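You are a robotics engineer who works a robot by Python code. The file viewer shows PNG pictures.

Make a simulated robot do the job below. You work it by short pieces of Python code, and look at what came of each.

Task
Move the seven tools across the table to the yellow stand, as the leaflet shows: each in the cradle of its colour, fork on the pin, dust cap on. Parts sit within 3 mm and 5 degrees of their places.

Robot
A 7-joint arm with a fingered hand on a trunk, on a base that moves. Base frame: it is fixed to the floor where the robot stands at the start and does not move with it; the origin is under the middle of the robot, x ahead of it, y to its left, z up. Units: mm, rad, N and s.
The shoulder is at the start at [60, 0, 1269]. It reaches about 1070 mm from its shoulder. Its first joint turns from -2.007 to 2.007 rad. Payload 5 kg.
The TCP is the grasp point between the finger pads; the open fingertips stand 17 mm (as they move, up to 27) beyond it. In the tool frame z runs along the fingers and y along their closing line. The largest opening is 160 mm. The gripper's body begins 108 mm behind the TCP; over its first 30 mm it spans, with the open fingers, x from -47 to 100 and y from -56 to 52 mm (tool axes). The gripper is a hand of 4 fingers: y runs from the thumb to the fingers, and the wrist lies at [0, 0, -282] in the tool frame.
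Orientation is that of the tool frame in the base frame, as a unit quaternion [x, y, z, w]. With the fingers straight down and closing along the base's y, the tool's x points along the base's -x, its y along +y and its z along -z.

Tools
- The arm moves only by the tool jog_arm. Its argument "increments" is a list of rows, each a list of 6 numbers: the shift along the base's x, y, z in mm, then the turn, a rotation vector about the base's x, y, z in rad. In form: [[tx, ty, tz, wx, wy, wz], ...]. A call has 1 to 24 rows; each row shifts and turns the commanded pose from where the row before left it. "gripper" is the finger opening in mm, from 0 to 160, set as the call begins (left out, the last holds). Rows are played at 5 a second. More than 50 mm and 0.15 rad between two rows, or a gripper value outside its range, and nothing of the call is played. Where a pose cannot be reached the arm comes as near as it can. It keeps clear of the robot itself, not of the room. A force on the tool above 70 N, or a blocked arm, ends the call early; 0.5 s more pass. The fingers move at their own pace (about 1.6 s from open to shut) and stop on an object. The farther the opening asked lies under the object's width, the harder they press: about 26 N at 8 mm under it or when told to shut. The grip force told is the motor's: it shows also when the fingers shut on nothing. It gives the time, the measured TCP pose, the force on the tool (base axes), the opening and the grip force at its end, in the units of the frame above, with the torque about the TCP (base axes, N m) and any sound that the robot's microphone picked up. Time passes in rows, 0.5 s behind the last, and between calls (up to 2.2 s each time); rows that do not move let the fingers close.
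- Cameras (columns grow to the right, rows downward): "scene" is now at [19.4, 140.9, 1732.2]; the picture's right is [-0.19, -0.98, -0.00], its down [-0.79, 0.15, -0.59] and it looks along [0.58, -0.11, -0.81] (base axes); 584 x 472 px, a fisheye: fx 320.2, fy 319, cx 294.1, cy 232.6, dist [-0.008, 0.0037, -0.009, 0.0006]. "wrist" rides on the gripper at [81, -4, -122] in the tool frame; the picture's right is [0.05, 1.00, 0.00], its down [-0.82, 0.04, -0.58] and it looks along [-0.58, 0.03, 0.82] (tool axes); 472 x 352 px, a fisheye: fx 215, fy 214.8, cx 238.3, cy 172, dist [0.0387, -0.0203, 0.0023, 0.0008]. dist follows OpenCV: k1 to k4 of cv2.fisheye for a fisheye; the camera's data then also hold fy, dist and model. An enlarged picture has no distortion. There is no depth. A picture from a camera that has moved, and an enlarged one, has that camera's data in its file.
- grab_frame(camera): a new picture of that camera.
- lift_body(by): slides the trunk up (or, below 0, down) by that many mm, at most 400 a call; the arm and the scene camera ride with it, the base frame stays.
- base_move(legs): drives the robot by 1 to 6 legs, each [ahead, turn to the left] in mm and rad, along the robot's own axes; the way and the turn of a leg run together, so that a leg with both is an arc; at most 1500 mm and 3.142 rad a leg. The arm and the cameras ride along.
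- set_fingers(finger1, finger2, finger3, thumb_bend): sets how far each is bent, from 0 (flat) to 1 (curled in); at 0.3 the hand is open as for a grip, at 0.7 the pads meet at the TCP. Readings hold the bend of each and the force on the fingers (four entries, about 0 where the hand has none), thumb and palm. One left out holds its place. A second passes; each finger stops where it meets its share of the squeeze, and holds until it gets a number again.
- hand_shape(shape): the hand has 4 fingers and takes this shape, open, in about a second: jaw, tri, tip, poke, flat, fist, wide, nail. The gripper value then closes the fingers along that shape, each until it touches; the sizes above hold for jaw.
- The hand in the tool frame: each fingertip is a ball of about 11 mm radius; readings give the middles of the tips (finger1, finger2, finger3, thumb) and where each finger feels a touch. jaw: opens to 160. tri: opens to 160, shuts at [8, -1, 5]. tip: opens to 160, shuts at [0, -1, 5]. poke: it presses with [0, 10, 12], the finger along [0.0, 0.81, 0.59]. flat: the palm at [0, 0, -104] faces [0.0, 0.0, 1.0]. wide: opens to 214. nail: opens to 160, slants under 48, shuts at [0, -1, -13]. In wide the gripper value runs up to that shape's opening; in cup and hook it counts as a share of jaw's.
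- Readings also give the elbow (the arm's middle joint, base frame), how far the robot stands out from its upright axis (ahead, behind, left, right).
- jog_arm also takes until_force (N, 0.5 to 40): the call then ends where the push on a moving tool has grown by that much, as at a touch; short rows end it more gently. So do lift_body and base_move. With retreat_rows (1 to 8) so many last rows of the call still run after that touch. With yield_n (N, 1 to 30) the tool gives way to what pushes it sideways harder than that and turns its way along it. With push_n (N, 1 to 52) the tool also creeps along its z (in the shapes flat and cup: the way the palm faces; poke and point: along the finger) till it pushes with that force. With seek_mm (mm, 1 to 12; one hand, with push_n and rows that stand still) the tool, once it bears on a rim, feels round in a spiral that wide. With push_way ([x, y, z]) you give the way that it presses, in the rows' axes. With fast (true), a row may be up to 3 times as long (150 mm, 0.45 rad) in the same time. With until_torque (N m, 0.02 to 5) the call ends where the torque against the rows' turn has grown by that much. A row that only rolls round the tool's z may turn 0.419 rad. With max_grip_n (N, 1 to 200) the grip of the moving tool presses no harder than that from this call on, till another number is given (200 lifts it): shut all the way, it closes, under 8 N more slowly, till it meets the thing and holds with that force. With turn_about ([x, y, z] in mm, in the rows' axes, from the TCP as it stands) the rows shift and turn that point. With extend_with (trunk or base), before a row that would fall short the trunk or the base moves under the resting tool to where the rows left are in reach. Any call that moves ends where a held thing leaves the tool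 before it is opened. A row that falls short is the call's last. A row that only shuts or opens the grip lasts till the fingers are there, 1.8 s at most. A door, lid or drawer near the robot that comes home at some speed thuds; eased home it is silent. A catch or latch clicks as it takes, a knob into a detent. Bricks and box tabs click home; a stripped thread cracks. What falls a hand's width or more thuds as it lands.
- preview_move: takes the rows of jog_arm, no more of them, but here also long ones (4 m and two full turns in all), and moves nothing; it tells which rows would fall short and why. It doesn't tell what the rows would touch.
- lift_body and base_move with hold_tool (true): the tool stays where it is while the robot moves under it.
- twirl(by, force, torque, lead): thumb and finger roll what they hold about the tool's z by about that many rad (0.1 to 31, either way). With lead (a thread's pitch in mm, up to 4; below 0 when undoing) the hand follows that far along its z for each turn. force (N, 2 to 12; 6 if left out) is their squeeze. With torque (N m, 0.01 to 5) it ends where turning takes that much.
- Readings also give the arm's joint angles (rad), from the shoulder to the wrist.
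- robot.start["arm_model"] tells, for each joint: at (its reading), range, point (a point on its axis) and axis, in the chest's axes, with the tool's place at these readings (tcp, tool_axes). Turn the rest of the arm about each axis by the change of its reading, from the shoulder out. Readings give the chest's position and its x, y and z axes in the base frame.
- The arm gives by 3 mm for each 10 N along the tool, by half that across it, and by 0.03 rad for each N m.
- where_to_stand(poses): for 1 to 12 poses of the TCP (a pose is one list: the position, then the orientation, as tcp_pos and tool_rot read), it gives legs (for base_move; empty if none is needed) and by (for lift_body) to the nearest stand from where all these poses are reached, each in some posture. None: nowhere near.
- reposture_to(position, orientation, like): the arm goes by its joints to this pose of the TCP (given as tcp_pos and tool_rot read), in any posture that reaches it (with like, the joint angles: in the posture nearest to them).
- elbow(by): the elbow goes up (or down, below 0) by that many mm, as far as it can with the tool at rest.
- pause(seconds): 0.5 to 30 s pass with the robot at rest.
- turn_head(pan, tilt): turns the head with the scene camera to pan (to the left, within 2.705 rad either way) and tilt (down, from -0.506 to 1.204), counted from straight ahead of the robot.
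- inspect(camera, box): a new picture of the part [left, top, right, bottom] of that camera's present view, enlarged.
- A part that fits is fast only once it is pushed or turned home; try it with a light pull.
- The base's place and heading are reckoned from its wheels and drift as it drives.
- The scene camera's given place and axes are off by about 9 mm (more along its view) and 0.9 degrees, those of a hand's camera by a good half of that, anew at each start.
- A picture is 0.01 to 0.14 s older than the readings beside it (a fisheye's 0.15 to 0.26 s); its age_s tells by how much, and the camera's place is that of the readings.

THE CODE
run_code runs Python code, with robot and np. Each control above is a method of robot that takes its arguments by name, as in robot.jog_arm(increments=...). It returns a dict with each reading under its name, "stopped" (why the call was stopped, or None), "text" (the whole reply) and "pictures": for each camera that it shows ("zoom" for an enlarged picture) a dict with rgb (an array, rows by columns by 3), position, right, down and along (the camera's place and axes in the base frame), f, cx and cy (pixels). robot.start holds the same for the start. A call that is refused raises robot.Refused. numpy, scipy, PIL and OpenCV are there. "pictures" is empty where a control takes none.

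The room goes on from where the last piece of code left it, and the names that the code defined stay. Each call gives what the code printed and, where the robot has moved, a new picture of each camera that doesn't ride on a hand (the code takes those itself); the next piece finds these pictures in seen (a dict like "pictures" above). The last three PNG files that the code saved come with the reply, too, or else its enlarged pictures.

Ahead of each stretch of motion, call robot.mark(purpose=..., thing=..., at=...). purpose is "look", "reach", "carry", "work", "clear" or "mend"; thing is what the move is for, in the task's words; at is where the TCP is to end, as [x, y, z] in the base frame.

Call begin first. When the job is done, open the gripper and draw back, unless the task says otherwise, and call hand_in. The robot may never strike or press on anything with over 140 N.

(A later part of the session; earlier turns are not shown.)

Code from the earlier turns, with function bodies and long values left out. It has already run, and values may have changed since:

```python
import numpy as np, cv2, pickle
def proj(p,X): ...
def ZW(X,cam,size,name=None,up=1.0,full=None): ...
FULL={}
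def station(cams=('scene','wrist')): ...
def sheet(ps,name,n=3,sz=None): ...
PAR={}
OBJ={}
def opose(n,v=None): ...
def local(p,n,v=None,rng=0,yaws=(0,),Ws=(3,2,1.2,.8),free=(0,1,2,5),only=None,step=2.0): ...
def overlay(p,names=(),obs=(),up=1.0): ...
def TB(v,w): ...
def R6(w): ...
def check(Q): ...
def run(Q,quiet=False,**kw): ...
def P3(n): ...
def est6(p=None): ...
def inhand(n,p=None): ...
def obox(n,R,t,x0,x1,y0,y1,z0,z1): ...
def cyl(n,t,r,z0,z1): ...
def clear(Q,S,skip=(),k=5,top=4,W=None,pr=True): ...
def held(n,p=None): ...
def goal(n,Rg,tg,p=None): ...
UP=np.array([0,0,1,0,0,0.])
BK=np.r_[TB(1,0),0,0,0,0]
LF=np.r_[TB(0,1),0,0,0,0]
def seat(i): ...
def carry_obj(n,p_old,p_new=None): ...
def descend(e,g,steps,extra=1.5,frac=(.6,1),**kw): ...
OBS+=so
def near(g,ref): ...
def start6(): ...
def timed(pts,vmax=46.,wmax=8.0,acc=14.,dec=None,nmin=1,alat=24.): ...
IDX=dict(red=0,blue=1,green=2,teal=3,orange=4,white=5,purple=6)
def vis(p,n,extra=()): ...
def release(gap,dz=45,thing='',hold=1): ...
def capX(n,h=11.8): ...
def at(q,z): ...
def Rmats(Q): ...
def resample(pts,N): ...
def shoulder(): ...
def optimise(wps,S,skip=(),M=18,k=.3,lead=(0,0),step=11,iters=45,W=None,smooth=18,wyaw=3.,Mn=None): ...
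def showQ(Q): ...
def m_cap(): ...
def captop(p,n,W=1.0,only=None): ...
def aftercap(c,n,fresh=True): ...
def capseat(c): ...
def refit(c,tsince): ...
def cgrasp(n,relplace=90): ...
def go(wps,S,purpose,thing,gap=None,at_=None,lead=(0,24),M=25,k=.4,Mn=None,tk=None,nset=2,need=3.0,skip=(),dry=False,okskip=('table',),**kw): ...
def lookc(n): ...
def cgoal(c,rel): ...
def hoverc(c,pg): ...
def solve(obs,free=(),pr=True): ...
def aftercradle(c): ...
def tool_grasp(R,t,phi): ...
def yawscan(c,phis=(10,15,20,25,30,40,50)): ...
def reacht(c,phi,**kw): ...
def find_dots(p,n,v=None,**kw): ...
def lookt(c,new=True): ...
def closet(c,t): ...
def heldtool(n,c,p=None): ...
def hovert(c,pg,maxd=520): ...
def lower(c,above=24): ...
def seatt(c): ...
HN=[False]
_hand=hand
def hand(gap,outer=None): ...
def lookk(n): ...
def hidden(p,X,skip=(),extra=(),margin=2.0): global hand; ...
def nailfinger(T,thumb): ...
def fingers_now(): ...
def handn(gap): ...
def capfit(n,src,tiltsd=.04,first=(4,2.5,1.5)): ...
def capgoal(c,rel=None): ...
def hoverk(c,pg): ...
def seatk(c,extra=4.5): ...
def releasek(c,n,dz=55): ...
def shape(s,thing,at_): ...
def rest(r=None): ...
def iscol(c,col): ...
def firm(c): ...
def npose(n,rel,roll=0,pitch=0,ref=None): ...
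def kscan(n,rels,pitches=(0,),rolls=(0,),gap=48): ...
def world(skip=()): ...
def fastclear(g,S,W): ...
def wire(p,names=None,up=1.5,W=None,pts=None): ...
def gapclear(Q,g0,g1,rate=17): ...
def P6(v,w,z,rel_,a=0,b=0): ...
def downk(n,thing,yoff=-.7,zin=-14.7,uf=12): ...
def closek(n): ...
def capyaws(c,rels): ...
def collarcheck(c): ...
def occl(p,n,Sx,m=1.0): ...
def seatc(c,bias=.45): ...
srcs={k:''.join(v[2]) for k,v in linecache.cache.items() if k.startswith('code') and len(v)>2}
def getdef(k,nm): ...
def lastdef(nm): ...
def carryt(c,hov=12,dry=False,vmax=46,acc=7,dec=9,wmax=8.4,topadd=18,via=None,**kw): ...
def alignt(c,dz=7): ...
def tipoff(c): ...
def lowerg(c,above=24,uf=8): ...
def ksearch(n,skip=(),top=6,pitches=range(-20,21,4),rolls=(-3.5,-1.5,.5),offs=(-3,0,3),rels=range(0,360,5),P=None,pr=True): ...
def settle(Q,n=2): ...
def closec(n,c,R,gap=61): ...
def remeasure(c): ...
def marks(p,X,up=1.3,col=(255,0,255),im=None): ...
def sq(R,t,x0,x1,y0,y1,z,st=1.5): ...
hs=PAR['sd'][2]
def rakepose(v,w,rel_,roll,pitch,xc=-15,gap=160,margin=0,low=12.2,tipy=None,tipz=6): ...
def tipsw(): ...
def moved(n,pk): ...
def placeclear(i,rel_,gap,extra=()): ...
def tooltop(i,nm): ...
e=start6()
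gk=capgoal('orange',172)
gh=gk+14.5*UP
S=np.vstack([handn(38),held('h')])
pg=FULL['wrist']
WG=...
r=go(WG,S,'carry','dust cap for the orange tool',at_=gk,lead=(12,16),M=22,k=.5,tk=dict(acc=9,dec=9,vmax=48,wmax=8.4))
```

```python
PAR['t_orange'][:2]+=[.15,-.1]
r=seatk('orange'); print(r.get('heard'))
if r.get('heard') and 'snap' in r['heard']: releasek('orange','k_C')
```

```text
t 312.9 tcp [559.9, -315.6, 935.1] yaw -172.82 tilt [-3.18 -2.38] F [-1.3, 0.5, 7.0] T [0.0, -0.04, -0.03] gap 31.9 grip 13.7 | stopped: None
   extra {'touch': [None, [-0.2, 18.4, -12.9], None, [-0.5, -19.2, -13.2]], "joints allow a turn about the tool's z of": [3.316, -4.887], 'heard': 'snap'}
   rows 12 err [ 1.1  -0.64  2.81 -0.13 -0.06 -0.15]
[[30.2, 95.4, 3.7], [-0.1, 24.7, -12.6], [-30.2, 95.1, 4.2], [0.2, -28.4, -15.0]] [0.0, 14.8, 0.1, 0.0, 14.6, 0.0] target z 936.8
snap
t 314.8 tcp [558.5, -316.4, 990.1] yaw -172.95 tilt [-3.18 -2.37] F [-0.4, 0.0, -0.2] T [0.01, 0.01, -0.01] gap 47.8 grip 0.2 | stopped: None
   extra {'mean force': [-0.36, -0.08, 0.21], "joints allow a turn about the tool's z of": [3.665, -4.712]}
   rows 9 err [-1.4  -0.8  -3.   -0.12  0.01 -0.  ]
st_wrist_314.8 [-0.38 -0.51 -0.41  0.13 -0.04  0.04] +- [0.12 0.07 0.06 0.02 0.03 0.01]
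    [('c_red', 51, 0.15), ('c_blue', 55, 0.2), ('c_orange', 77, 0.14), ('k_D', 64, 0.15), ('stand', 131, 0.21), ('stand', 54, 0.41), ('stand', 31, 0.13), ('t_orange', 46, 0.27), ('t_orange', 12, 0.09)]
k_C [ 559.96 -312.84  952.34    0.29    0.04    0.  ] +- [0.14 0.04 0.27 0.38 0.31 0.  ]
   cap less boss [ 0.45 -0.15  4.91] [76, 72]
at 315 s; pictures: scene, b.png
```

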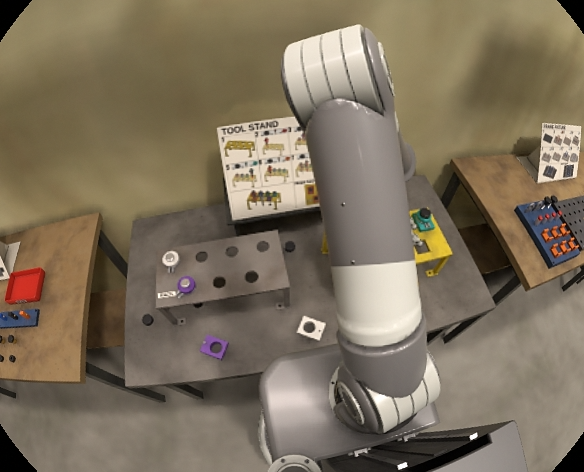

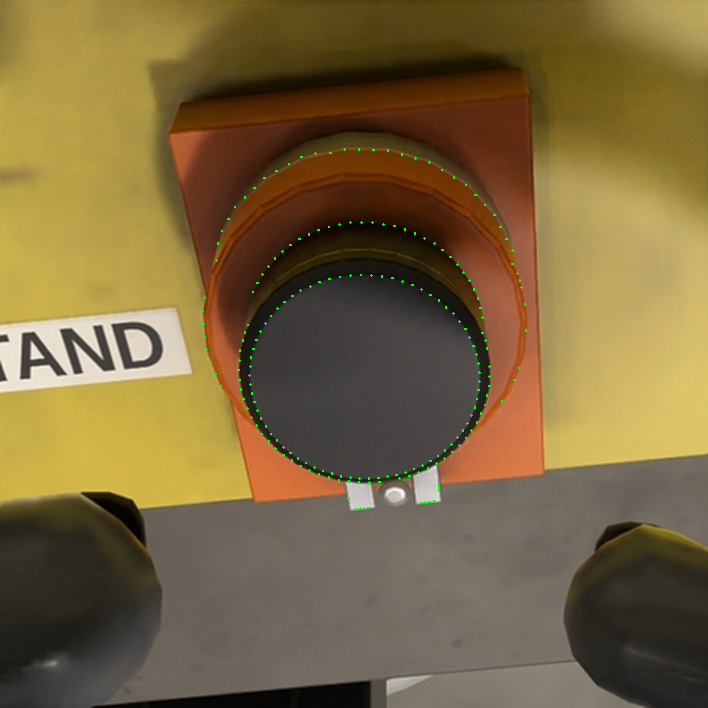

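```python
def reachc(c_,relplace,mids,gap=84,tk=None,**kw):
    n='c_'+c_; e=start6(); g=near(cgrasp(n,relplace),kw.pop('ref',e[3])); WG=[e]+mids(e,g)+[g+24*UP,g]
    HN[0]=False; pts=optimise(WG,hand(gap),lead=(0,24),M=25,k=.4,Mn={'table':1}); Q=settle(timed(pts,**{**dict(acc=14,dec=7,vmax=48,wmax=8.4),**(tk or {})}),2); showQ(Q); c=clear(Q,hand(gap),skip=['table']); m=gapclear(Q,160,gap); ck=check(Q); print(ck); HN[0]=True
    if kw.pop('dry',False) or not(m>8 and c[0][1][0]>3 and ck.startswith('every') and len(Q)<=25): print('NOT RUN'); return
    shape('jaw',c_+' cradle',g); Q[0]=start6(); r=run(Q,gripper=gap,**kw); return lookc(n)
res=reachc('white',90,lambda e,g:[P6(380,-350,975,162),P6(322,-255,900,149)])
```

```text
15 rows [[457, -450, 991, 172], [451, -447, 990, 171], [434, -440, 986, 169], [408, -425, 977, 166], [379, -400, 957, 162], [363, -370, 926, 160], [353, -342, 892, 159], [344, -315, 862, 157], [335, -291, 839, 155], [326, -267, 824, 151], [319, -249, 815, 148], [317, -245, 801, 147], [317, -245, 792, 147], [317, -245, 788, 147], [317, -245, 788, 147], [317, -245, 788, 147]]
  clear: [('c_white', (5.6, np.float64(13.0), [0, 52, 6])), ('t_orange', (23.6, np.float64(4.2), [30, 52, 6])), ('rack leg', (23.7, np.float64(8.8), [5, -79, -55])), ('c_orange', (23.7, np.float64(4.2), [30, 52, 6]))]
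  while the fingers move: (4, 92, 't_orange', 24.7)
every row is in reach
t 315.7 tcp [558.3, -316.4, 989.9] yaw -172.95 tilt [-3.3  -2.27] F [-0.1, 0.6, 0.3] T [0.03, 0.01, -0.01] gap 159.6 grip 0.0 | stopped: None
t 319.4 tcp [372.3, -153.1, 787.6] yaw 162.28 tilt [-0.26 -0.19] F [0.2, -0.2, 0.8] T [0.01, 0.02, 0.02] gap 83.3 grip 0.1 | stopped: None
   extra {'mean force': [0.46, 0.14, -0.36], "joints allow a turn about the tool's z of": [3.665, -3.316]}
   rows 15 err [ 2.47  0.64 -0.81  0.37 -0.19  0.26]
st_wrist_319.4 [ 0.25  0.86  0.63  0.02  0.   -0.04] +- [0.52 0.69 0.51 0.07 0.08 0.07]
    [('c_purple', 39, 0.25)]
block centre in hand [ 0.07  1.58 -0.23] yaw off -0.41
at 319 s; pictures: scene, a.png
```

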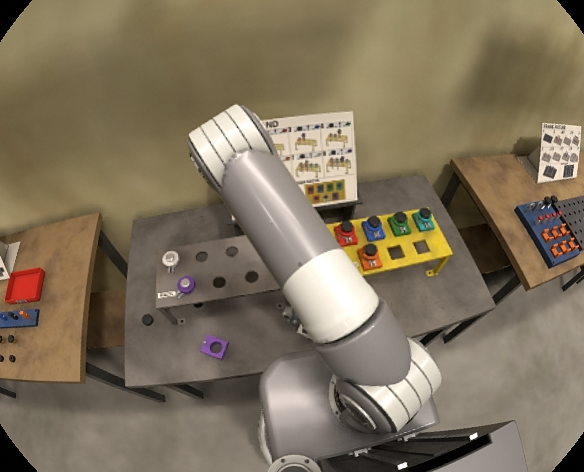

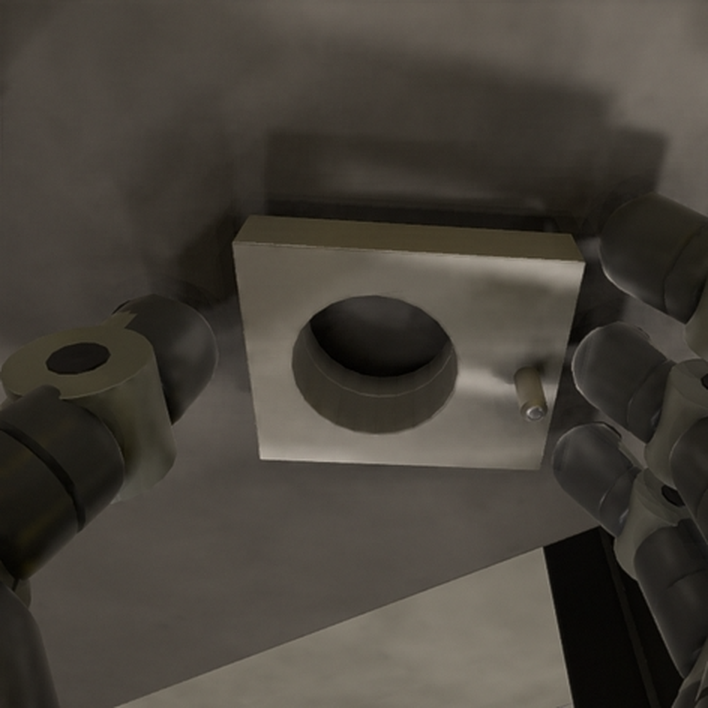

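```python
for k in sorted(srcs,key=lambda k:int(k[4:])):
    for nm in('iscol','local','edges'):
        try: d=getdef(k,nm)
        except SyntaxError: d=None
        if d: print('#',k); print(d)
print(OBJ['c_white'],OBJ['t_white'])
```

```text
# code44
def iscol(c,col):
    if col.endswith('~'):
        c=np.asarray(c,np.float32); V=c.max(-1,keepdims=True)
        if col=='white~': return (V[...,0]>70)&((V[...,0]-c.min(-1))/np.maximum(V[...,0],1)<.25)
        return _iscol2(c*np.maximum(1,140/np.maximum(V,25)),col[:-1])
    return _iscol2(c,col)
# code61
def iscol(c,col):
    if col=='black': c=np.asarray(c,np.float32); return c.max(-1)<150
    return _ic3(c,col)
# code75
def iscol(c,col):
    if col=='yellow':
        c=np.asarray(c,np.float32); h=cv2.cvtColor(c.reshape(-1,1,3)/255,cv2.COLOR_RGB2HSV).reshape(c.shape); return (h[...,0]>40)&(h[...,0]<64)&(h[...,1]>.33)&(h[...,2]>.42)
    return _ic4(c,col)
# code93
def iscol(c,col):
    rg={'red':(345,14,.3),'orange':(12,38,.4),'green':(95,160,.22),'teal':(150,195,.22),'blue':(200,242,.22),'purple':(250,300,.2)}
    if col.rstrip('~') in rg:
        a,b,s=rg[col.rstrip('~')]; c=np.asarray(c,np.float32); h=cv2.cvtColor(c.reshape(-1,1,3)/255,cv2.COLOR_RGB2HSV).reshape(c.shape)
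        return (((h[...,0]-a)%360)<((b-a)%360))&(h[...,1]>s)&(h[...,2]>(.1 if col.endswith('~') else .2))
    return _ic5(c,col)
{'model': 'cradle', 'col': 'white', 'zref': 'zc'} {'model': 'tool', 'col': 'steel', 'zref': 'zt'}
at 319 s; pictures: none, as the robot has not moved
```

```python
_ic6=iscol
def iscol(c,col):
    if col in('white','white~'):
        c=np.asarray(c,np.float32); V=c.max(-1); return (V>62)&((V-c.min(-1))/np.maximum(V,1)<.36)
    return _ic6(c,col)
n='c_white'; p=ZW(P3(n),'wrist',170); o=local(p,n,rng=4,only=vis(p,n)); print(len(o['K']),o['rms'],(o['v']-PAR[n]).round(2)); OBS.append(o); solve([o]); overlay(p,[n],[o],1.5).save('a.png')
t,R=inhand(n); c=t+R@[7,0,0]; print(c)
```

```text
164 0.10048157267600633 [-0.42  0.54 -0.09  0.    0.    0.  ]
st_wrist_319.4 [ 0.5   0.29  0.72  0.04 -0.03 -0.03] +- [0.15 0.06 0.15 0.02 0.07 0.02]
    [('c_white', 164, 0.11)]
[-0.38  1.18 -0.17]
at 319 s; pictures: a.png
```

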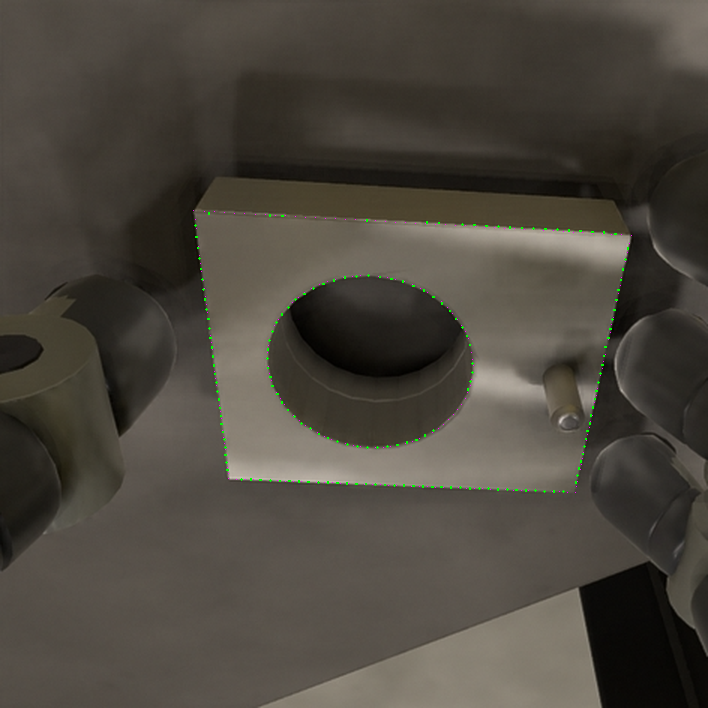

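```python
closec('c_white',c,R)
e=start6(); g=cgoal('white',90); g[4:]=0; gh=g+14*UP; S=np.vstack([hand(67),held('h')]); pg=FULL['wrist']; print(e,g)
WC=[e,e+15*UP,P6(315,-290,870,138),P6(335,-420,950,115),P6(400,-520,975,96),gh+25*UP,gh]
r=go(WC,S,'carry','white cradle',lead=(12,13),at_=g,dry=True,nset=3)
```

```text
t 320.7 tcp [370.9, -155.6, 788.4] yaw 162.28 tilt [-0.26 -0.19] F [0.0, 0.4, 0.1] T [0.03, 0.03, 0.0] gap 65.8 grip 21.7 | stopped: None
   extra {'mean force': [-0.15, -0.01, 0.05], 'touch': [[27.1, 37.2, 6.2], [-0.5, 37.8, 6.6], [-29.4, 35.6, 5.7], [0.2, -34.6, 4.6]], "joints allow a turn about the tool's z of": [3.665, -3.316]}
   rows 4 err [ 1.36 -0.96 -0.01 -0.04 -0.09 -0.01]
[7.3, 7.4, 7.4, 0.0, 22.3, 0.0]
h [ 372.25 -147.76  786.15    0.2     0.06  252.03] +- [0.07 0.05 0.11 0.19 0.14 0.1 ]
   block centre in hand [-0.35 -0.33  2.11] 151
[ 370.5  -155.06  788.29  162.34   -0.19    0.25] [ 577.29 -406.9   919.84  105.77    0.      0.  ]
19 rows [[317, -246, 788, 147], [317, -247, 795, 147], [320, -257, 811, 147], [328, -285, 826, 146], [333, -325, 843, 146], [332, -367, 864, 144], [329, -404, 892, 140], [336, -437, 923, 132], [346, -465, 949, 124], [362, -489, 964, 116], [385, -507, 970, 109], [406, -521, 971, 102], [426, -531, 968, 97], [441, -539, 960, 93], [450, -543, 947, 91], [451, -543, 937, 91], [451, -543, 934, 91], [451, -543, 934, 91], [451, -543, 934, 91], [451, -543, 934, 91]]
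  clear: [('stand', (5.9, np.float64(16.0), [-21, 13, 23])), ('c_green', (14.8, np.float64(16.0), [0, -46, 4])), ('c_blue', (15.4, np.float64(16.0), [0, -46, 4])), ('c_orange', (22.8, np.float64(8.6), [0, -46, 4]))]
   every row is in reach
NOT RUN
at 321 s; pictures: scene, 1146_zoom.png
```

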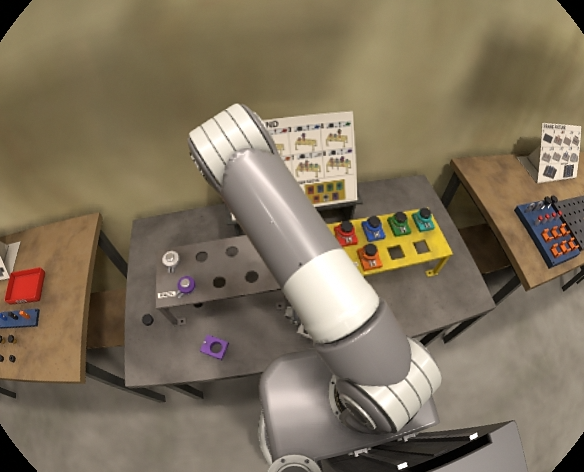

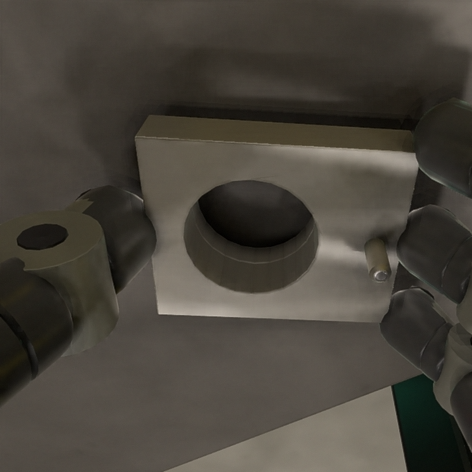

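```python
r=go(WC,S,'carry','white cradle',lead=(12,13),at_=g,nset=3)
if r: hoverc('white',pg)
```

```text
19 rows [[317, -246, 788, 147], [317, -247, 795, 147], [320, -257, 811, 147], [328, -285, 826, 146], [333, -325, 843, 146], [332, -367, 864, 144], [329, -404, 892, 140], [336, -437, 923, 132], [346, -465, 949, 124], [362, -489, 964, 116], [385, -507, 970, 109], [406, -521, 971, 102], [426, -531, 968, 97], [441, -539, 960, 93], [450, -543, 947, 91], [451, -543, 937, 91], [451, -543, 934, 91], [451, -543, 934, 91], [451, -543, 934, 91], [451, -543, 934, 91]]
  clear: [('stand', (5.9, np.float64(16.0), [-21, 13, 23])), ('c_green', (14.8, np.float64(16.0), [0, -46, 4])), ('c_blue', (15.4, np.float64(16.0), [0, -46, 4])), ('c_orange', (22.8, np.float64(8.6), [0, -46, 4]))]
   every row is in reach
t 324.9 tcp [576.6, -407.3, 934.6] yaw 105.53 tilt [-0.07 -0.09] F [-0.7, -0.3, 0.1] T [0.0, -0.03, -0.01] gap 65.8 grip 16.6 | stopped: None
   extra {'mean force': [0.36, 0.06, -0.99], 'touch': [[28.8, 37.2, 6.2], [0.1, 37.5, 6.1], [-29.5, 36.3, 5.7], [0.3, -35.6, 5.1]], "joints allow a turn about the tool's z of": [1.92, -6.109]}
   rows 19 err [-0.69 -0.4   0.76 -0.25 -0.09  0.07]
st_wrist_324.9 [-0.01  0.4  -0.84  0.07  0.15  0.11] +- [0.09 0.05 0.07 0.02 0.03 0.01]
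    [('c_red', 42, 0.26), ('c_orange', 57, 0.19), ('c_green', 58, 0.38), ('k_C', 50, 0.15), ('k_G', 57, 0.14), ('stand', 26, 0.22), ('stand', 46, 0.36), ('stand', 18, 0.38)]
h [ 582.41 -404.88  933.23   -0.05   -0.47  195.17] +- [0.04 0.07 0.11 0.13 0.2  0.1 ]
   block centre in hand [-0.18  0.06  2.11] 148
goal-est [  1.85   0.24 -15.45   0.28   0.05   0.47]
at 325 s; pictures: scene, a.png
```

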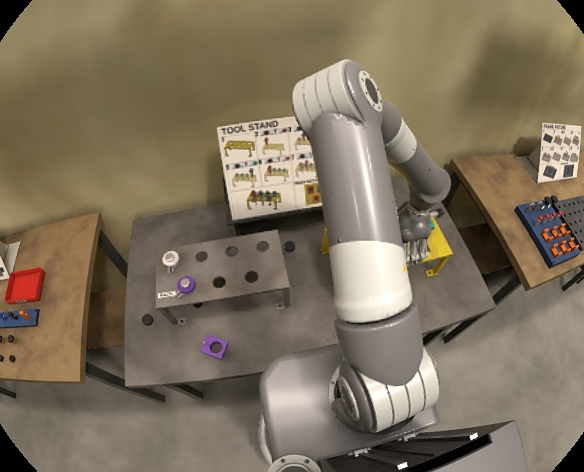

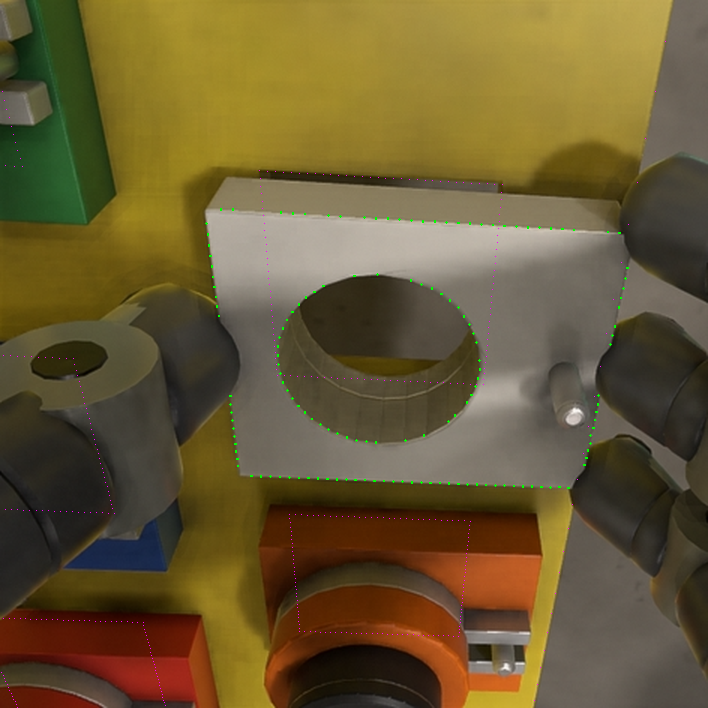

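```python
def edgeoff(p,A,B,nrm,rng=1.6,n=24):
    "offset (mm, along nrm) of the strongest picture edge from the model segment A-B"
    from scipy.ndimage import map_coordinates,gaussian_filter1d
    s=np.arange(-rng,rng+.001,.05); X=np.linspace(A,B,n)[:,None,:]+s[None,:,None]*np.array(nrm); uv=proj(p,X.reshape(-1,3)); img=p['rgb'].astype(float)
    pr=np.stack([map_coordinates(img[...,k],[uv[:,1],uv[:,0]],order=1,mode='nearest').reshape(n,-1).mean(0) for k in range(3)],1)
    gr=np.linalg.norm(gaussian_filter1d(pr,2,axis=0,order=1),axis=1); i=gr.argmax(); w=np.clip(gr-gr[i]*.5,0,None)*(abs(s-s[i])<.5); return round(float((w*s).sum()/w.sum()),2),round(float(gr[i]),1)
R5,t5=seat(5); Rh,th=opose('h'); L=lambda x,y,z,R=R5,t=t5: t+R@[x,y,z]
p=ZW(L(0,hs,-16),'wrist',90); p2=ZW(L(0,-hs,-26),'wrist',60); p3=ZW(np.r_[TB(406,-600),901.7],'wrist',90); p4=ZW(seat(6)[1]+[0,0,-16]+25*LF[:3],'wrist',110)
print('near edge',edgeoff(p,L(-18,hs,-16),L(18,hs,-16),R5[:,1]))
print('front edge',edgeoff(p,L(hs,hs-.6,-16),L(hs,hs-2,-16),R5[:,0]),'back edge',edgeoff(p,L(-hs,hs-.6,-16),L(-hs,hs-2,-16),R5[:,0]))
print('far wall foot',edgeoff(p2,L(-8,-hs,-26),L(8,-hs,-26),R5[:,1]))
fe=PAR['sd'][0]-48.03; print('stand front',edgeoff(p3,L(fe,40,-16),L(fe,70,-16),R5[:,0]))
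R6_,t6=seat(6); M=lambda x,y,z: L(x,y,z,R6_,t6)
print('purple hole: left',edgeoff(p4,M(-18,-hs,-16),M(18,-hs,-16),R5[:,1]),'front',edgeoff(p4,M(hs,-22,-16),M(hs,-8,-16),R5[:,0]),'back',edgeoff(p4,M(-hs,-22,-16),M(-hs,-8,-16),R5[:,0]))
sheet([marks(p,sq(R5,t5,-hs,hs,-hs,hs,-16)),marks(p2,sq(R5,t5,-hs,hs,-hs,hs,-26)),overlay(p3,['stand'],[],1.3),overlay(p4,['stand'],[],1.3)],'a.png',2,614)
```

```text
near edge (0.23, 6.1)
front edge (-0.87, 8.0) back edge (-0.04, 1.8)
far wall foot (-0.15, 3.1)
stand front (-0.08, 9.3)
purple hole: left (0.3, 10.0) front (-0.14, 16.0) back (-0.09, 10.8)
at 325 s; pictures: a.png
```

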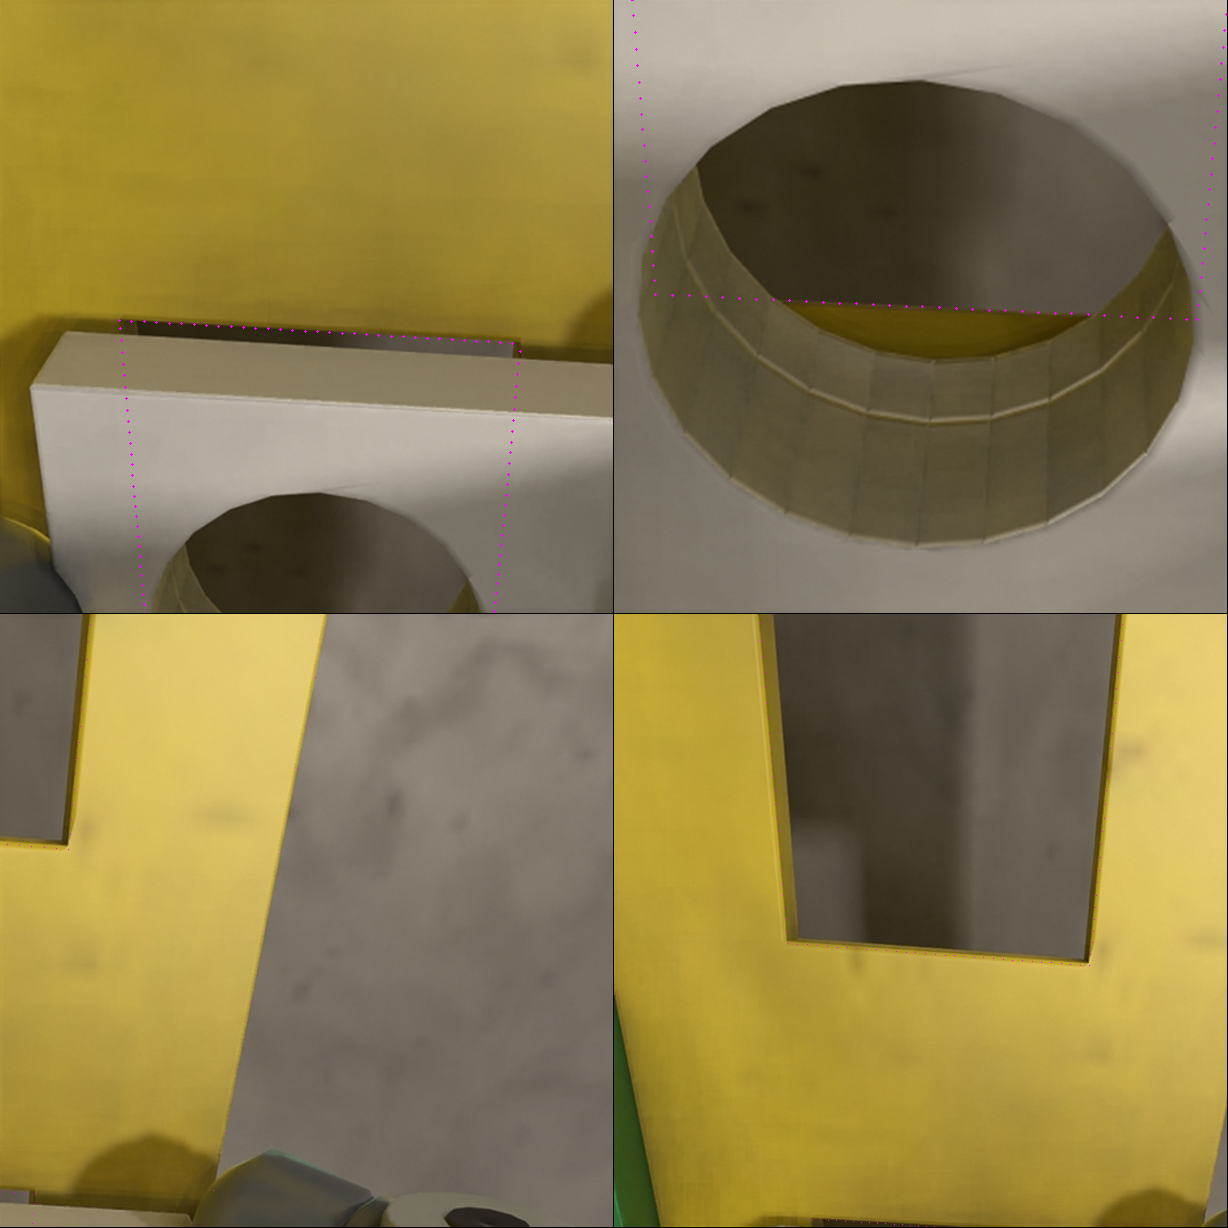

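```python
def alignc(c,above=10.3,bias=.3):
    g=goal('h',*seat(IDX[c])); e=est6(); g[:2]-=R6(e).apply([bias,0,0])[:2]; a_=g+above*UP; pg=FULL['wrist']
    r=run(settle(np.array([e,e+(a_-e)*.6,a_]),2)); station(); carry_obj('h',pg); return remeasure(c)
ph,ob,so=alignc('white')
R5,t5=seat(5); p2=ZW(L(0,-hs,-26),'wrist',60); p3=ZW(np.r_[TB(406,-600),901.7],'wrist',90); p4=ZW(seat(6)[1]+[0,0,-16]+25*LF[:3],'wrist',110)
print('far wall foot',edgeoff(p2,L(-5,-hs,-26),L(5,-hs,-26),R5[:,1]),'stand front',edgeoff(p3,L(fe,40,-16),L(fe,70,-16),R5[:,0]))
print('purple hole: left',edgeoff(p4,M(-18,-hs,-16),M(18,-hs,-16),R5[:,1]),'front',edgeoff(p4,M(hs,-22,-16),M(hs,-8,-16),R5[:,0]),'back',edgeoff(p4,M(-hs,-22,-16),M(-hs,-8,-16),R5[:,0])); overlay(ph,['stand'],ob,1.4).save('a.png')
```

```text
t 325.7 tcp [579.3, -408.5, 929.2] yaw 105.69 tilt [-0.14 -0.18] F [0.2, 0.4, -1.1] T [-0.01, -0.01, 0.0] gap 65.8 grip 16.4 | stopped: None
   extra {'mean force': [0.23, 0.01, -0.91], 'touch': [[28.5, 36.8, 5.8], [0.5, 36.7, 5.9], [-30.2, 35.2, 5.8], [0.2, -34.5, 4.3]], "joints allow a turn about the tool's z of": [1.92, -6.109]}
   rows 4 err [ 1.77 -2.16 -0.94 -0.33 -0.04 -0.38]
   dropped stand 2.8
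st_wrist_325.7 [-1.76  0.36  0.69  0.05 -0.09 -0.07] +- [0.09 0.05 0.07 0.02 0.02 0.01]
    [('c_red', 39, 0.24), ('c_orange', 53, 0.11), ('c_green', 59, 0.17), ('k_C', 49, 0.17), ('k_G', 65, 0.25), ('stand', 24, 0.09), ('stand', 21, 0.25)]
h [ 584.63 -404.59  927.91   -0.02   -0.51  195.06] +- [0.04 0.07 0.11 0.13 0.2  0.1 ]
   block centre in hand [-0.19  0.03  2.13] 153
h off [-0.38  0.08 10.18] rot [ 0.15  0.49 -0.39]
spigot bottom off [-0.59  0.15  2.19]
goal-est [ -0.36  -0.07 -10.13   0.39   0.01   0.51]
far wall foot (-0.26, 3.2) stand front (0.27, 9.1)
purple hole: left (0.58, 8.9) front (0.29, 15.0) back (0.35, 10.9)
at 326 s; pictures: scene, a.png
```

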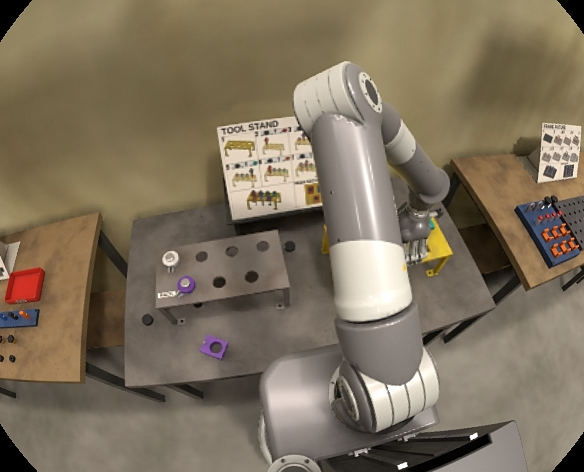

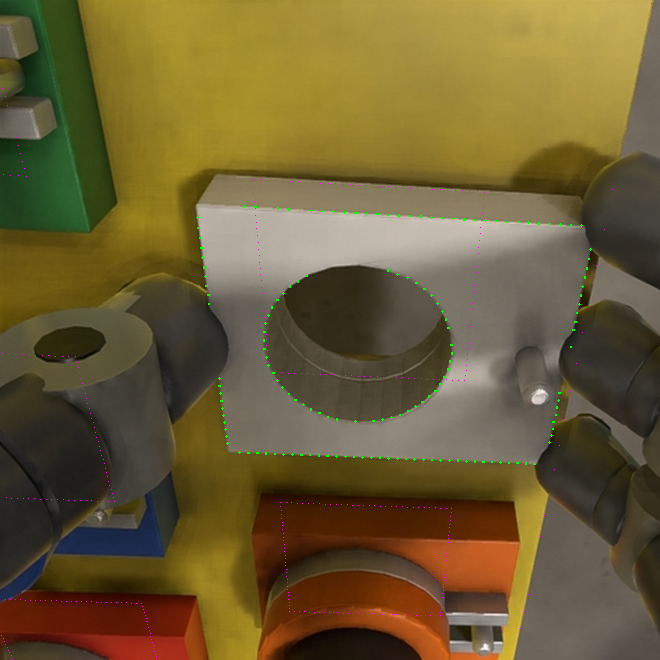

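```python
e=est6(); g=e-.85*BK+.35*LF; g[3]+=.35; g[2]=goal('h',*seat(5))[2]
r=descend(e,g,[.3,.9,1.8,2.5,2.5,2,1.5,1.2],extra=1.5,frac=(.8,1),until_force=7); station(); d=est6()-g; print(d); ZW(est6()[:3],'wrist',170,'a.png',1.4)
if abs(d[2])<2.2 and r['force'][2]<5:
    release(77,55,'white cradle'); aftercradle('white'); yawscan('white',(10,15,20,25,30,40,50,60))
```

```text
t 327.2 tcp [578.7, -406.8, 927.8] yaw 106.10 tilt [-0.55 -0.16] F [0.1, 0.6, -1.0] T [0.01, -0.01, 0.02] gap 65.8 grip 17.0 | stopped: stopped in row 5: the force on the tool changed by as much as was asked; the commanded pose now lies on the row's line, as far along as the tool got
   extra {'touch': [[28.5, 37.5, 5.9], [-0.1, 35.7, 5.8], [-29.8, 35.9, 6.5], [-0.5, -34.9, 3.4]], "joints allow a turn about the tool's z of": [1.92, -6.109], 'stopped in row 5': "the force on the tool changed by as much as was asked; the commanded pose now lies on the row's line, as far along as the tool got"}
   rows 8 err [ 1.66 -0.34  9.45  0.16  0.04  0.57]
[ 0.63 -0.28  7.97  0.24 -0.11  0.59]
at 327 s; pictures: scene, a.png
```

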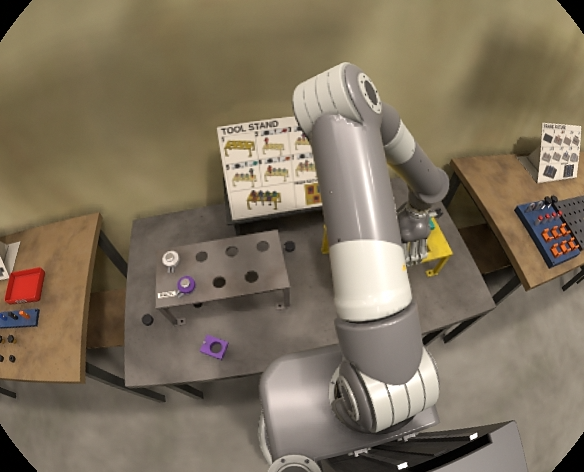

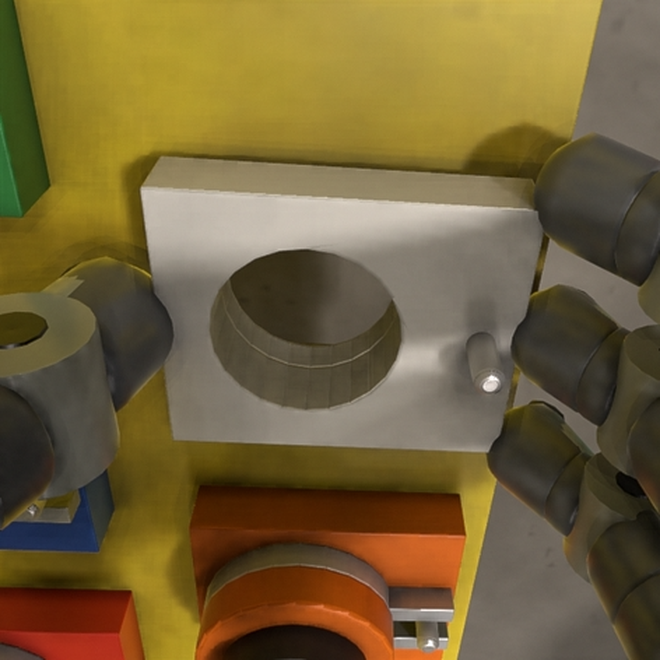

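```python
def localedges():
    p3=ZW(np.r_[TB(406,-600),901.7],'wrist',90); p4=ZW(seat(6)[1]+[0,0,-16]+25*LF[:3],'wrist',110)
    print('stand front',edgeoff(p3,L(fe,40,-16),L(fe,70,-16),R5[:,0]),'purple hole: left foot',edgeoff(p4,M(-18,-hs,-26),M(18,-hs,-26),R5[:,1]),'front',edgeoff(p4,M(hs,-22,-16),M(hs,-8,-16),R5[:,0]),'back',edgeoff(p4,M(-hs,-22,-16),M(-hs,-8,-16),R5[:,0]))
PAR['h'][2]=925.8; ph,ob,so=remeasure('white'); localedges(); overlay(ph,['stand'],ob,1.4).save('a.png')
```

```text
dropped stand 2.8
st_wrist_327.2 [ 0.22 -0.2   0.38  0.08  0.05  0.14] +- [0.08 0.05 0.07 0.02 0.02 0.01]
    [('c_red', 36, 0.32), ('c_orange', 54, 0.17), ('c_green', 66, 0.31), ('k_C', 53, 0.15), ('k_G', 65, 0.37), ('stand', 21, 0.2), ('stand', 46, 0.3)]
h [ 584.25 -404.69  926.15    0.04    0.15  195.72] +- [0.04 0.07 0.11 0.13 0.2  0.1 ]
   block centre in hand [-0.26 -0.02  2.17] 155
h off [0.01 0.08 8.42] rot [-0.08 -0.14  0.27]
spigot bottom off [0.07 0.04 0.42]
goal-est [-0.03  0.11 -8.44 -0.27 -0.04 -0.15]
stand front (-0.25, 9.4) purple hole: left foot (-0.38, 8.6) front (-0.35, 14.8) back (-0.35, 10.7)
at 327 s; pictures: a.png
```

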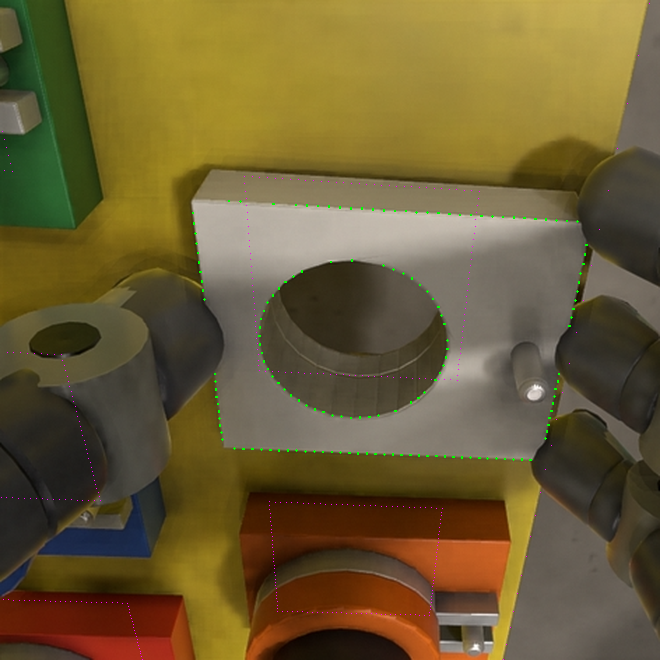

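```python
e=est6(); g=e+.38*BK+.3*LF; g[3]-=.2; g[2]=e[2]-8.3
robot.mark(purpose='mend',thing='white cradle',at=[float(x) for x in g[:3]])
Q=[e,at(g,e[2]+.8),at(g,e[2]+.3)]+[at(g,e[2]+z) for z in(-.7,-2,-4,-6,-8,-9.7)]
r=run(np.array(Q),until_force=7); station(); d=est6()-g; print(d); ZW(est6()[:3],'wrist',170,'a.png',1.4)
if abs(d[2])<2.5 and r['force'][2]<6:
    release(77,55,'white cradle'); aftercradle('white'); yawscan('white',(10,15,20,25,30,40,50,60))
```

```text
t 329.1 tcp [577.6, -407.8, 919.8] yaw 106.10 tilt [-0.39 -0.14] F [-1.0, -1.2, 1.9] T [0.05, -0.01, -0.03] gap 65.8 grip 17.0 | stopped: None
   extra {'touch': [[27.9, 36.6, 6.2], [0.0, 37.0, 5.8], [-30.2, 35.9, 6.1], [0.5, -34.0, 3.7]], "joints allow a turn about the tool's z of": [1.92, -6.109]}
   rows 8 err [-0.28 -1.35  1.17 -0.02  0.09 -0.24]
[-1.61  0.34 -1.07  0.08 -0.05 -0.06]
t 331.4 tcp [577.8, -406.3, 974.4] yaw 106.10 tilt [-0.53 -0.32] F [-0.1, 0.0, 0.3] T [0.03, -0.01, 0.02] gap 76.7 grip 0.0 | stopped: None
   extra {"joints allow a turn about the tool's z of": [2.269, -5.934]}
   rows 7 err [ 1.13  0.32  0.19 -0.07 -0.08  0.01]
st_wrist_331.4 [ 0.5  -0.76 -1.69  0.13 -0.15  0.15] +- [0.09 0.06 0.07 0.02 0.02 0.01]
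    [('c_red', 46, 0.16), ('c_blue', 42, 0.26), ('c_orange', 56, 0.22), ('c_green', 63, 0.32), ('k_C', 66, 0.17), ('k_D', 63, 0.29), ('k_G', 73, 0.1), ('stand', 39, 0.15), ('stand', 57, 0.3), ('c_white', 182, 0.1)]
c_white off [0.13 0.   0.5 ] rot [-0.18  0.28  0.2 ]
c_white off [ 0.1  -0.13  0.19] rot [-0.01  0.    0.27]
10 187 t_purple 33.8 t_green 8.6
15 192 t_purple 37.9 t_green 6.7
20 197 rack leg 42.1 t_green 6.3
25 202 rack leg 45.4 c_green 5.0
30 207 rack leg 48.6 c_green 4.0
40 217 rack leg 47.5 c_green 4.0
50 227 rack leg 39.5 c_green 8.8
60 237 rack leg 31.7 c_blue 7.7
at 331 s; pictures: scene, a.png
```

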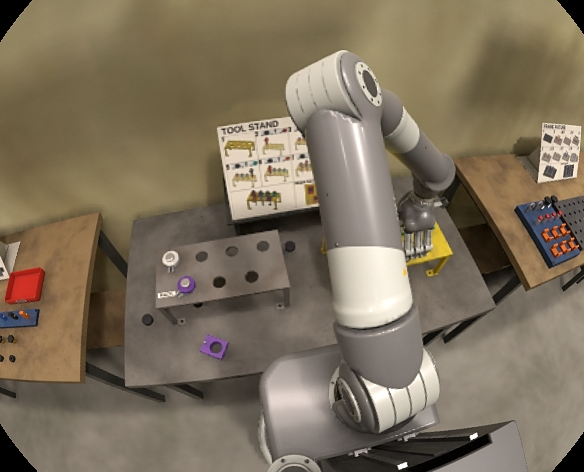

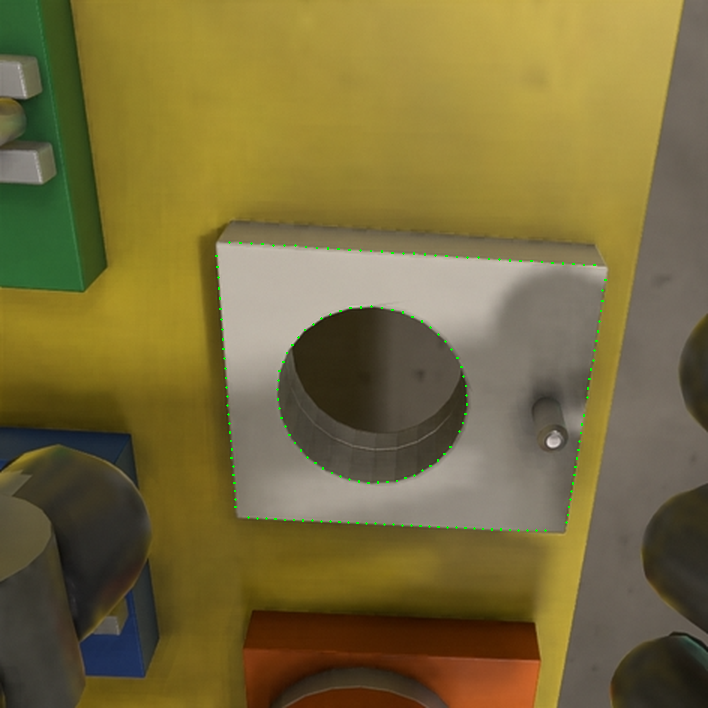

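```python
t=reacht('white',12,tk=dict(acc=15,dec=8))
```

```text
22 rows [[451, -542, 975, 91], [452, -535, 976, 92], [455, -513, 980, 95], [459, -477, 986, 100], [465, -431, 993, 107], [471, -384, 997, 113], [478, -337, 998, 120], [485, -290, 999, 127], [491, -243, 999, 134], [498, -196, 999, 140], [505, -149, 999, 147], [512, -102, 999, 154], [518, -55, 999, 160], [525, -8, 999, 167], [532, 39, 998, 174], [538, 81, 996, 180], [544, 115, 989, 185], [548, 134, 972, 188], [551, 137, 953, 189], [551, 139, 941, 189], [551, 138, 937, 189], [551, 138, 937, 189], [551, 138, 937, 189]]
  clear: [('t_white', (6.6, np.float64(19.0), [0, 44, 6])), ('k_C', (24.9, np.float64(4.4), [30, 44, 6])), ('c_white', (29.2, np.float64(0.0), [0, 44, 6])), ('k_E', (30.9, np.float64(2.4), [0, -46, 4]))]
   every row is in reach
t 335.8 tcp [496.4, 275.6, 936.4] yaw -156.57 tilt [-0.27  0.18] F [0.6, 0.3, 0.0] T [-0.01, 0.0, 0.03] gap 65.2 grip 0.0 | stopped: None
   extra {'mean force': [0.4, -0.08, -0.05], "joints allow a turn about the tool's z of": [2.094, -5.236]}
   rows 22 err [ 0.77 -1.26 -1.06 -0.25  0.18  0.27]
h [494.86 276.99 947.12  -0.02   0.09 191.67] +- [0.15 0.06 0.22 0.09 0.06 0.06]
   n [6, 45, 39] rms [0.01, 0.19, 0.13]
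tool in hand [ -0.1   -1.   -10.45]
at 336 s; pictures: scene, a.png
```

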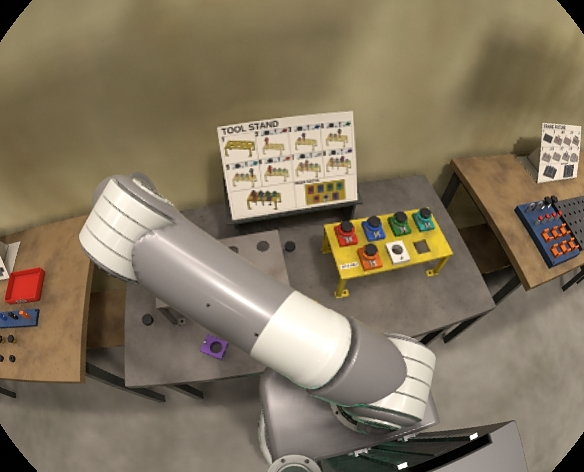

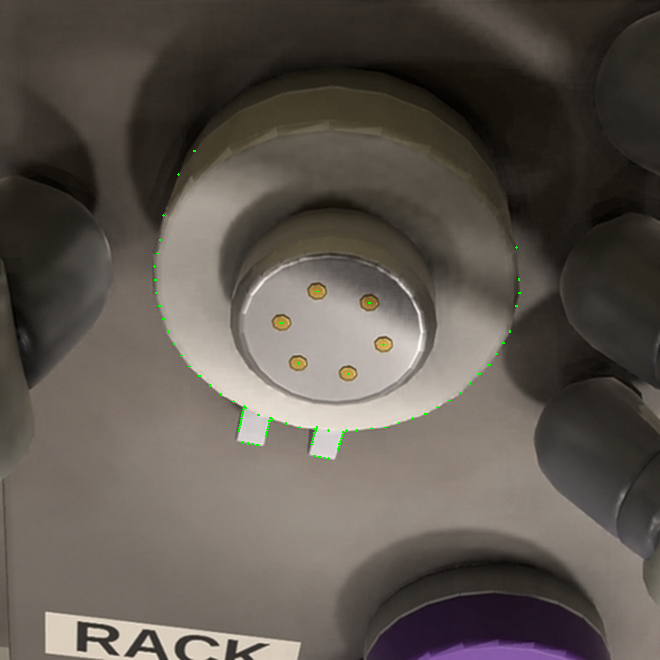

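```python
r=closet('white',t)
if r['finger forces'][4]<15: firm('white')
carryt('white',dry=True,vmax=72,acc=9,dec=12,hov=14)
```

```text
shift [-0.22  0.99  0.75]
t 338.7 tcp [496.5, 276.3, 936.1] yaw -156.57 tilt [-0.27  0.18] F [1.8, -0.4, 0.8] T [0.0, -0.05, 0.0] gap 36.0 grip 20.6 | stopped: None
   extra {'mean force': [0.56, -0.21, 0.08], 'touch': [[23.3, 9.1, 6.5], [-0.3, 25.7, 6.3], [-22.2, 14.8, 6.5], [-0.4, -25.8, 2.7]], "joints allow a turn about the tool's z of": [2.094, -5.236]}
   rows 12 err [ 1.41 -0.86 -1.31  0.07 -0.12  0.04]
[5.3, 3.0, 4.2, 0.0, 9.7, 0.0]
h [493.17 278.81 947.09  -0.05   0.21 193.71] +- [0.19 0.07 0.27 0.13 0.07 0.08]
   n [6, 29, 38] rms [0.01, 0.13, 0.13]
   in hand [-1.64 -1.42 -9.18]
[7.9, 4.8, 7.2, 0.0, 15.2, 0.0] [1.0, 0.5, 0.2]
h [493.08 278.08 947.68   0.2    0.28 193.64] +- [0.22 0.09 0.31 0.13 0.08 0.08]
   n [6, 25, 36] rms [0.03, 0.13, 0.12]
   in hand [-1.9  -0.39 -9.56]
24 rows [[551, 139, 938, 188], [551, 139, 942, 188], [551, 139, 955, 188], [551, 139, 976, 188], [551, 139, 1006, 188], [551, 139, 1045, 188], [551, 139, 1086, 188], [550, 137, 1115, 188], [548, 116, 1131, 188], [544, 81, 1137, 188], [539, 37, 1141, 189], [533, -16, 1142, 189], [526, -77, 1144, 189], [519, -146, 1145, 189], [511, -216, 1147, 189], [503, -286, 1148, 190], [495, -355, 1150, 190], [487, -418, 1150, 190], [480, -469, 1145, 190], [473, -505, 1130, 190], [466, -527, 1113, 190], [462, -539, 1101, 190], [461, -543, 1097, 190], [461, -543, 1097, 190], [461, -543, 1097, 190]]
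  clear: [('t_purple', (32.9, np.float64(0.0), [-35, 34, -14])), ('rack leg', (35.7, np.float64(0.0), [0, -37, 4])), ('k_C', (134.6, np.float64(22.0), [0, -37, 4])), ('k_G', (137.4, np.float64(22.0), [30, 16, 6]))]
  clear: [('rack', (2.8, np.float64(0.0), [5, 10, 161])), ('c_white', (14.0, np.float64(16.0), [5, 10, 161])), ('k_C', (21.6, np.float64(12.6), [0, -13, 161])), ('t_orange', (29.0, np.float64(12.4), [-9, -11, 161]))]
every row is in reach
NOT RUN
at 339 s; pictures: scene, a.png
```

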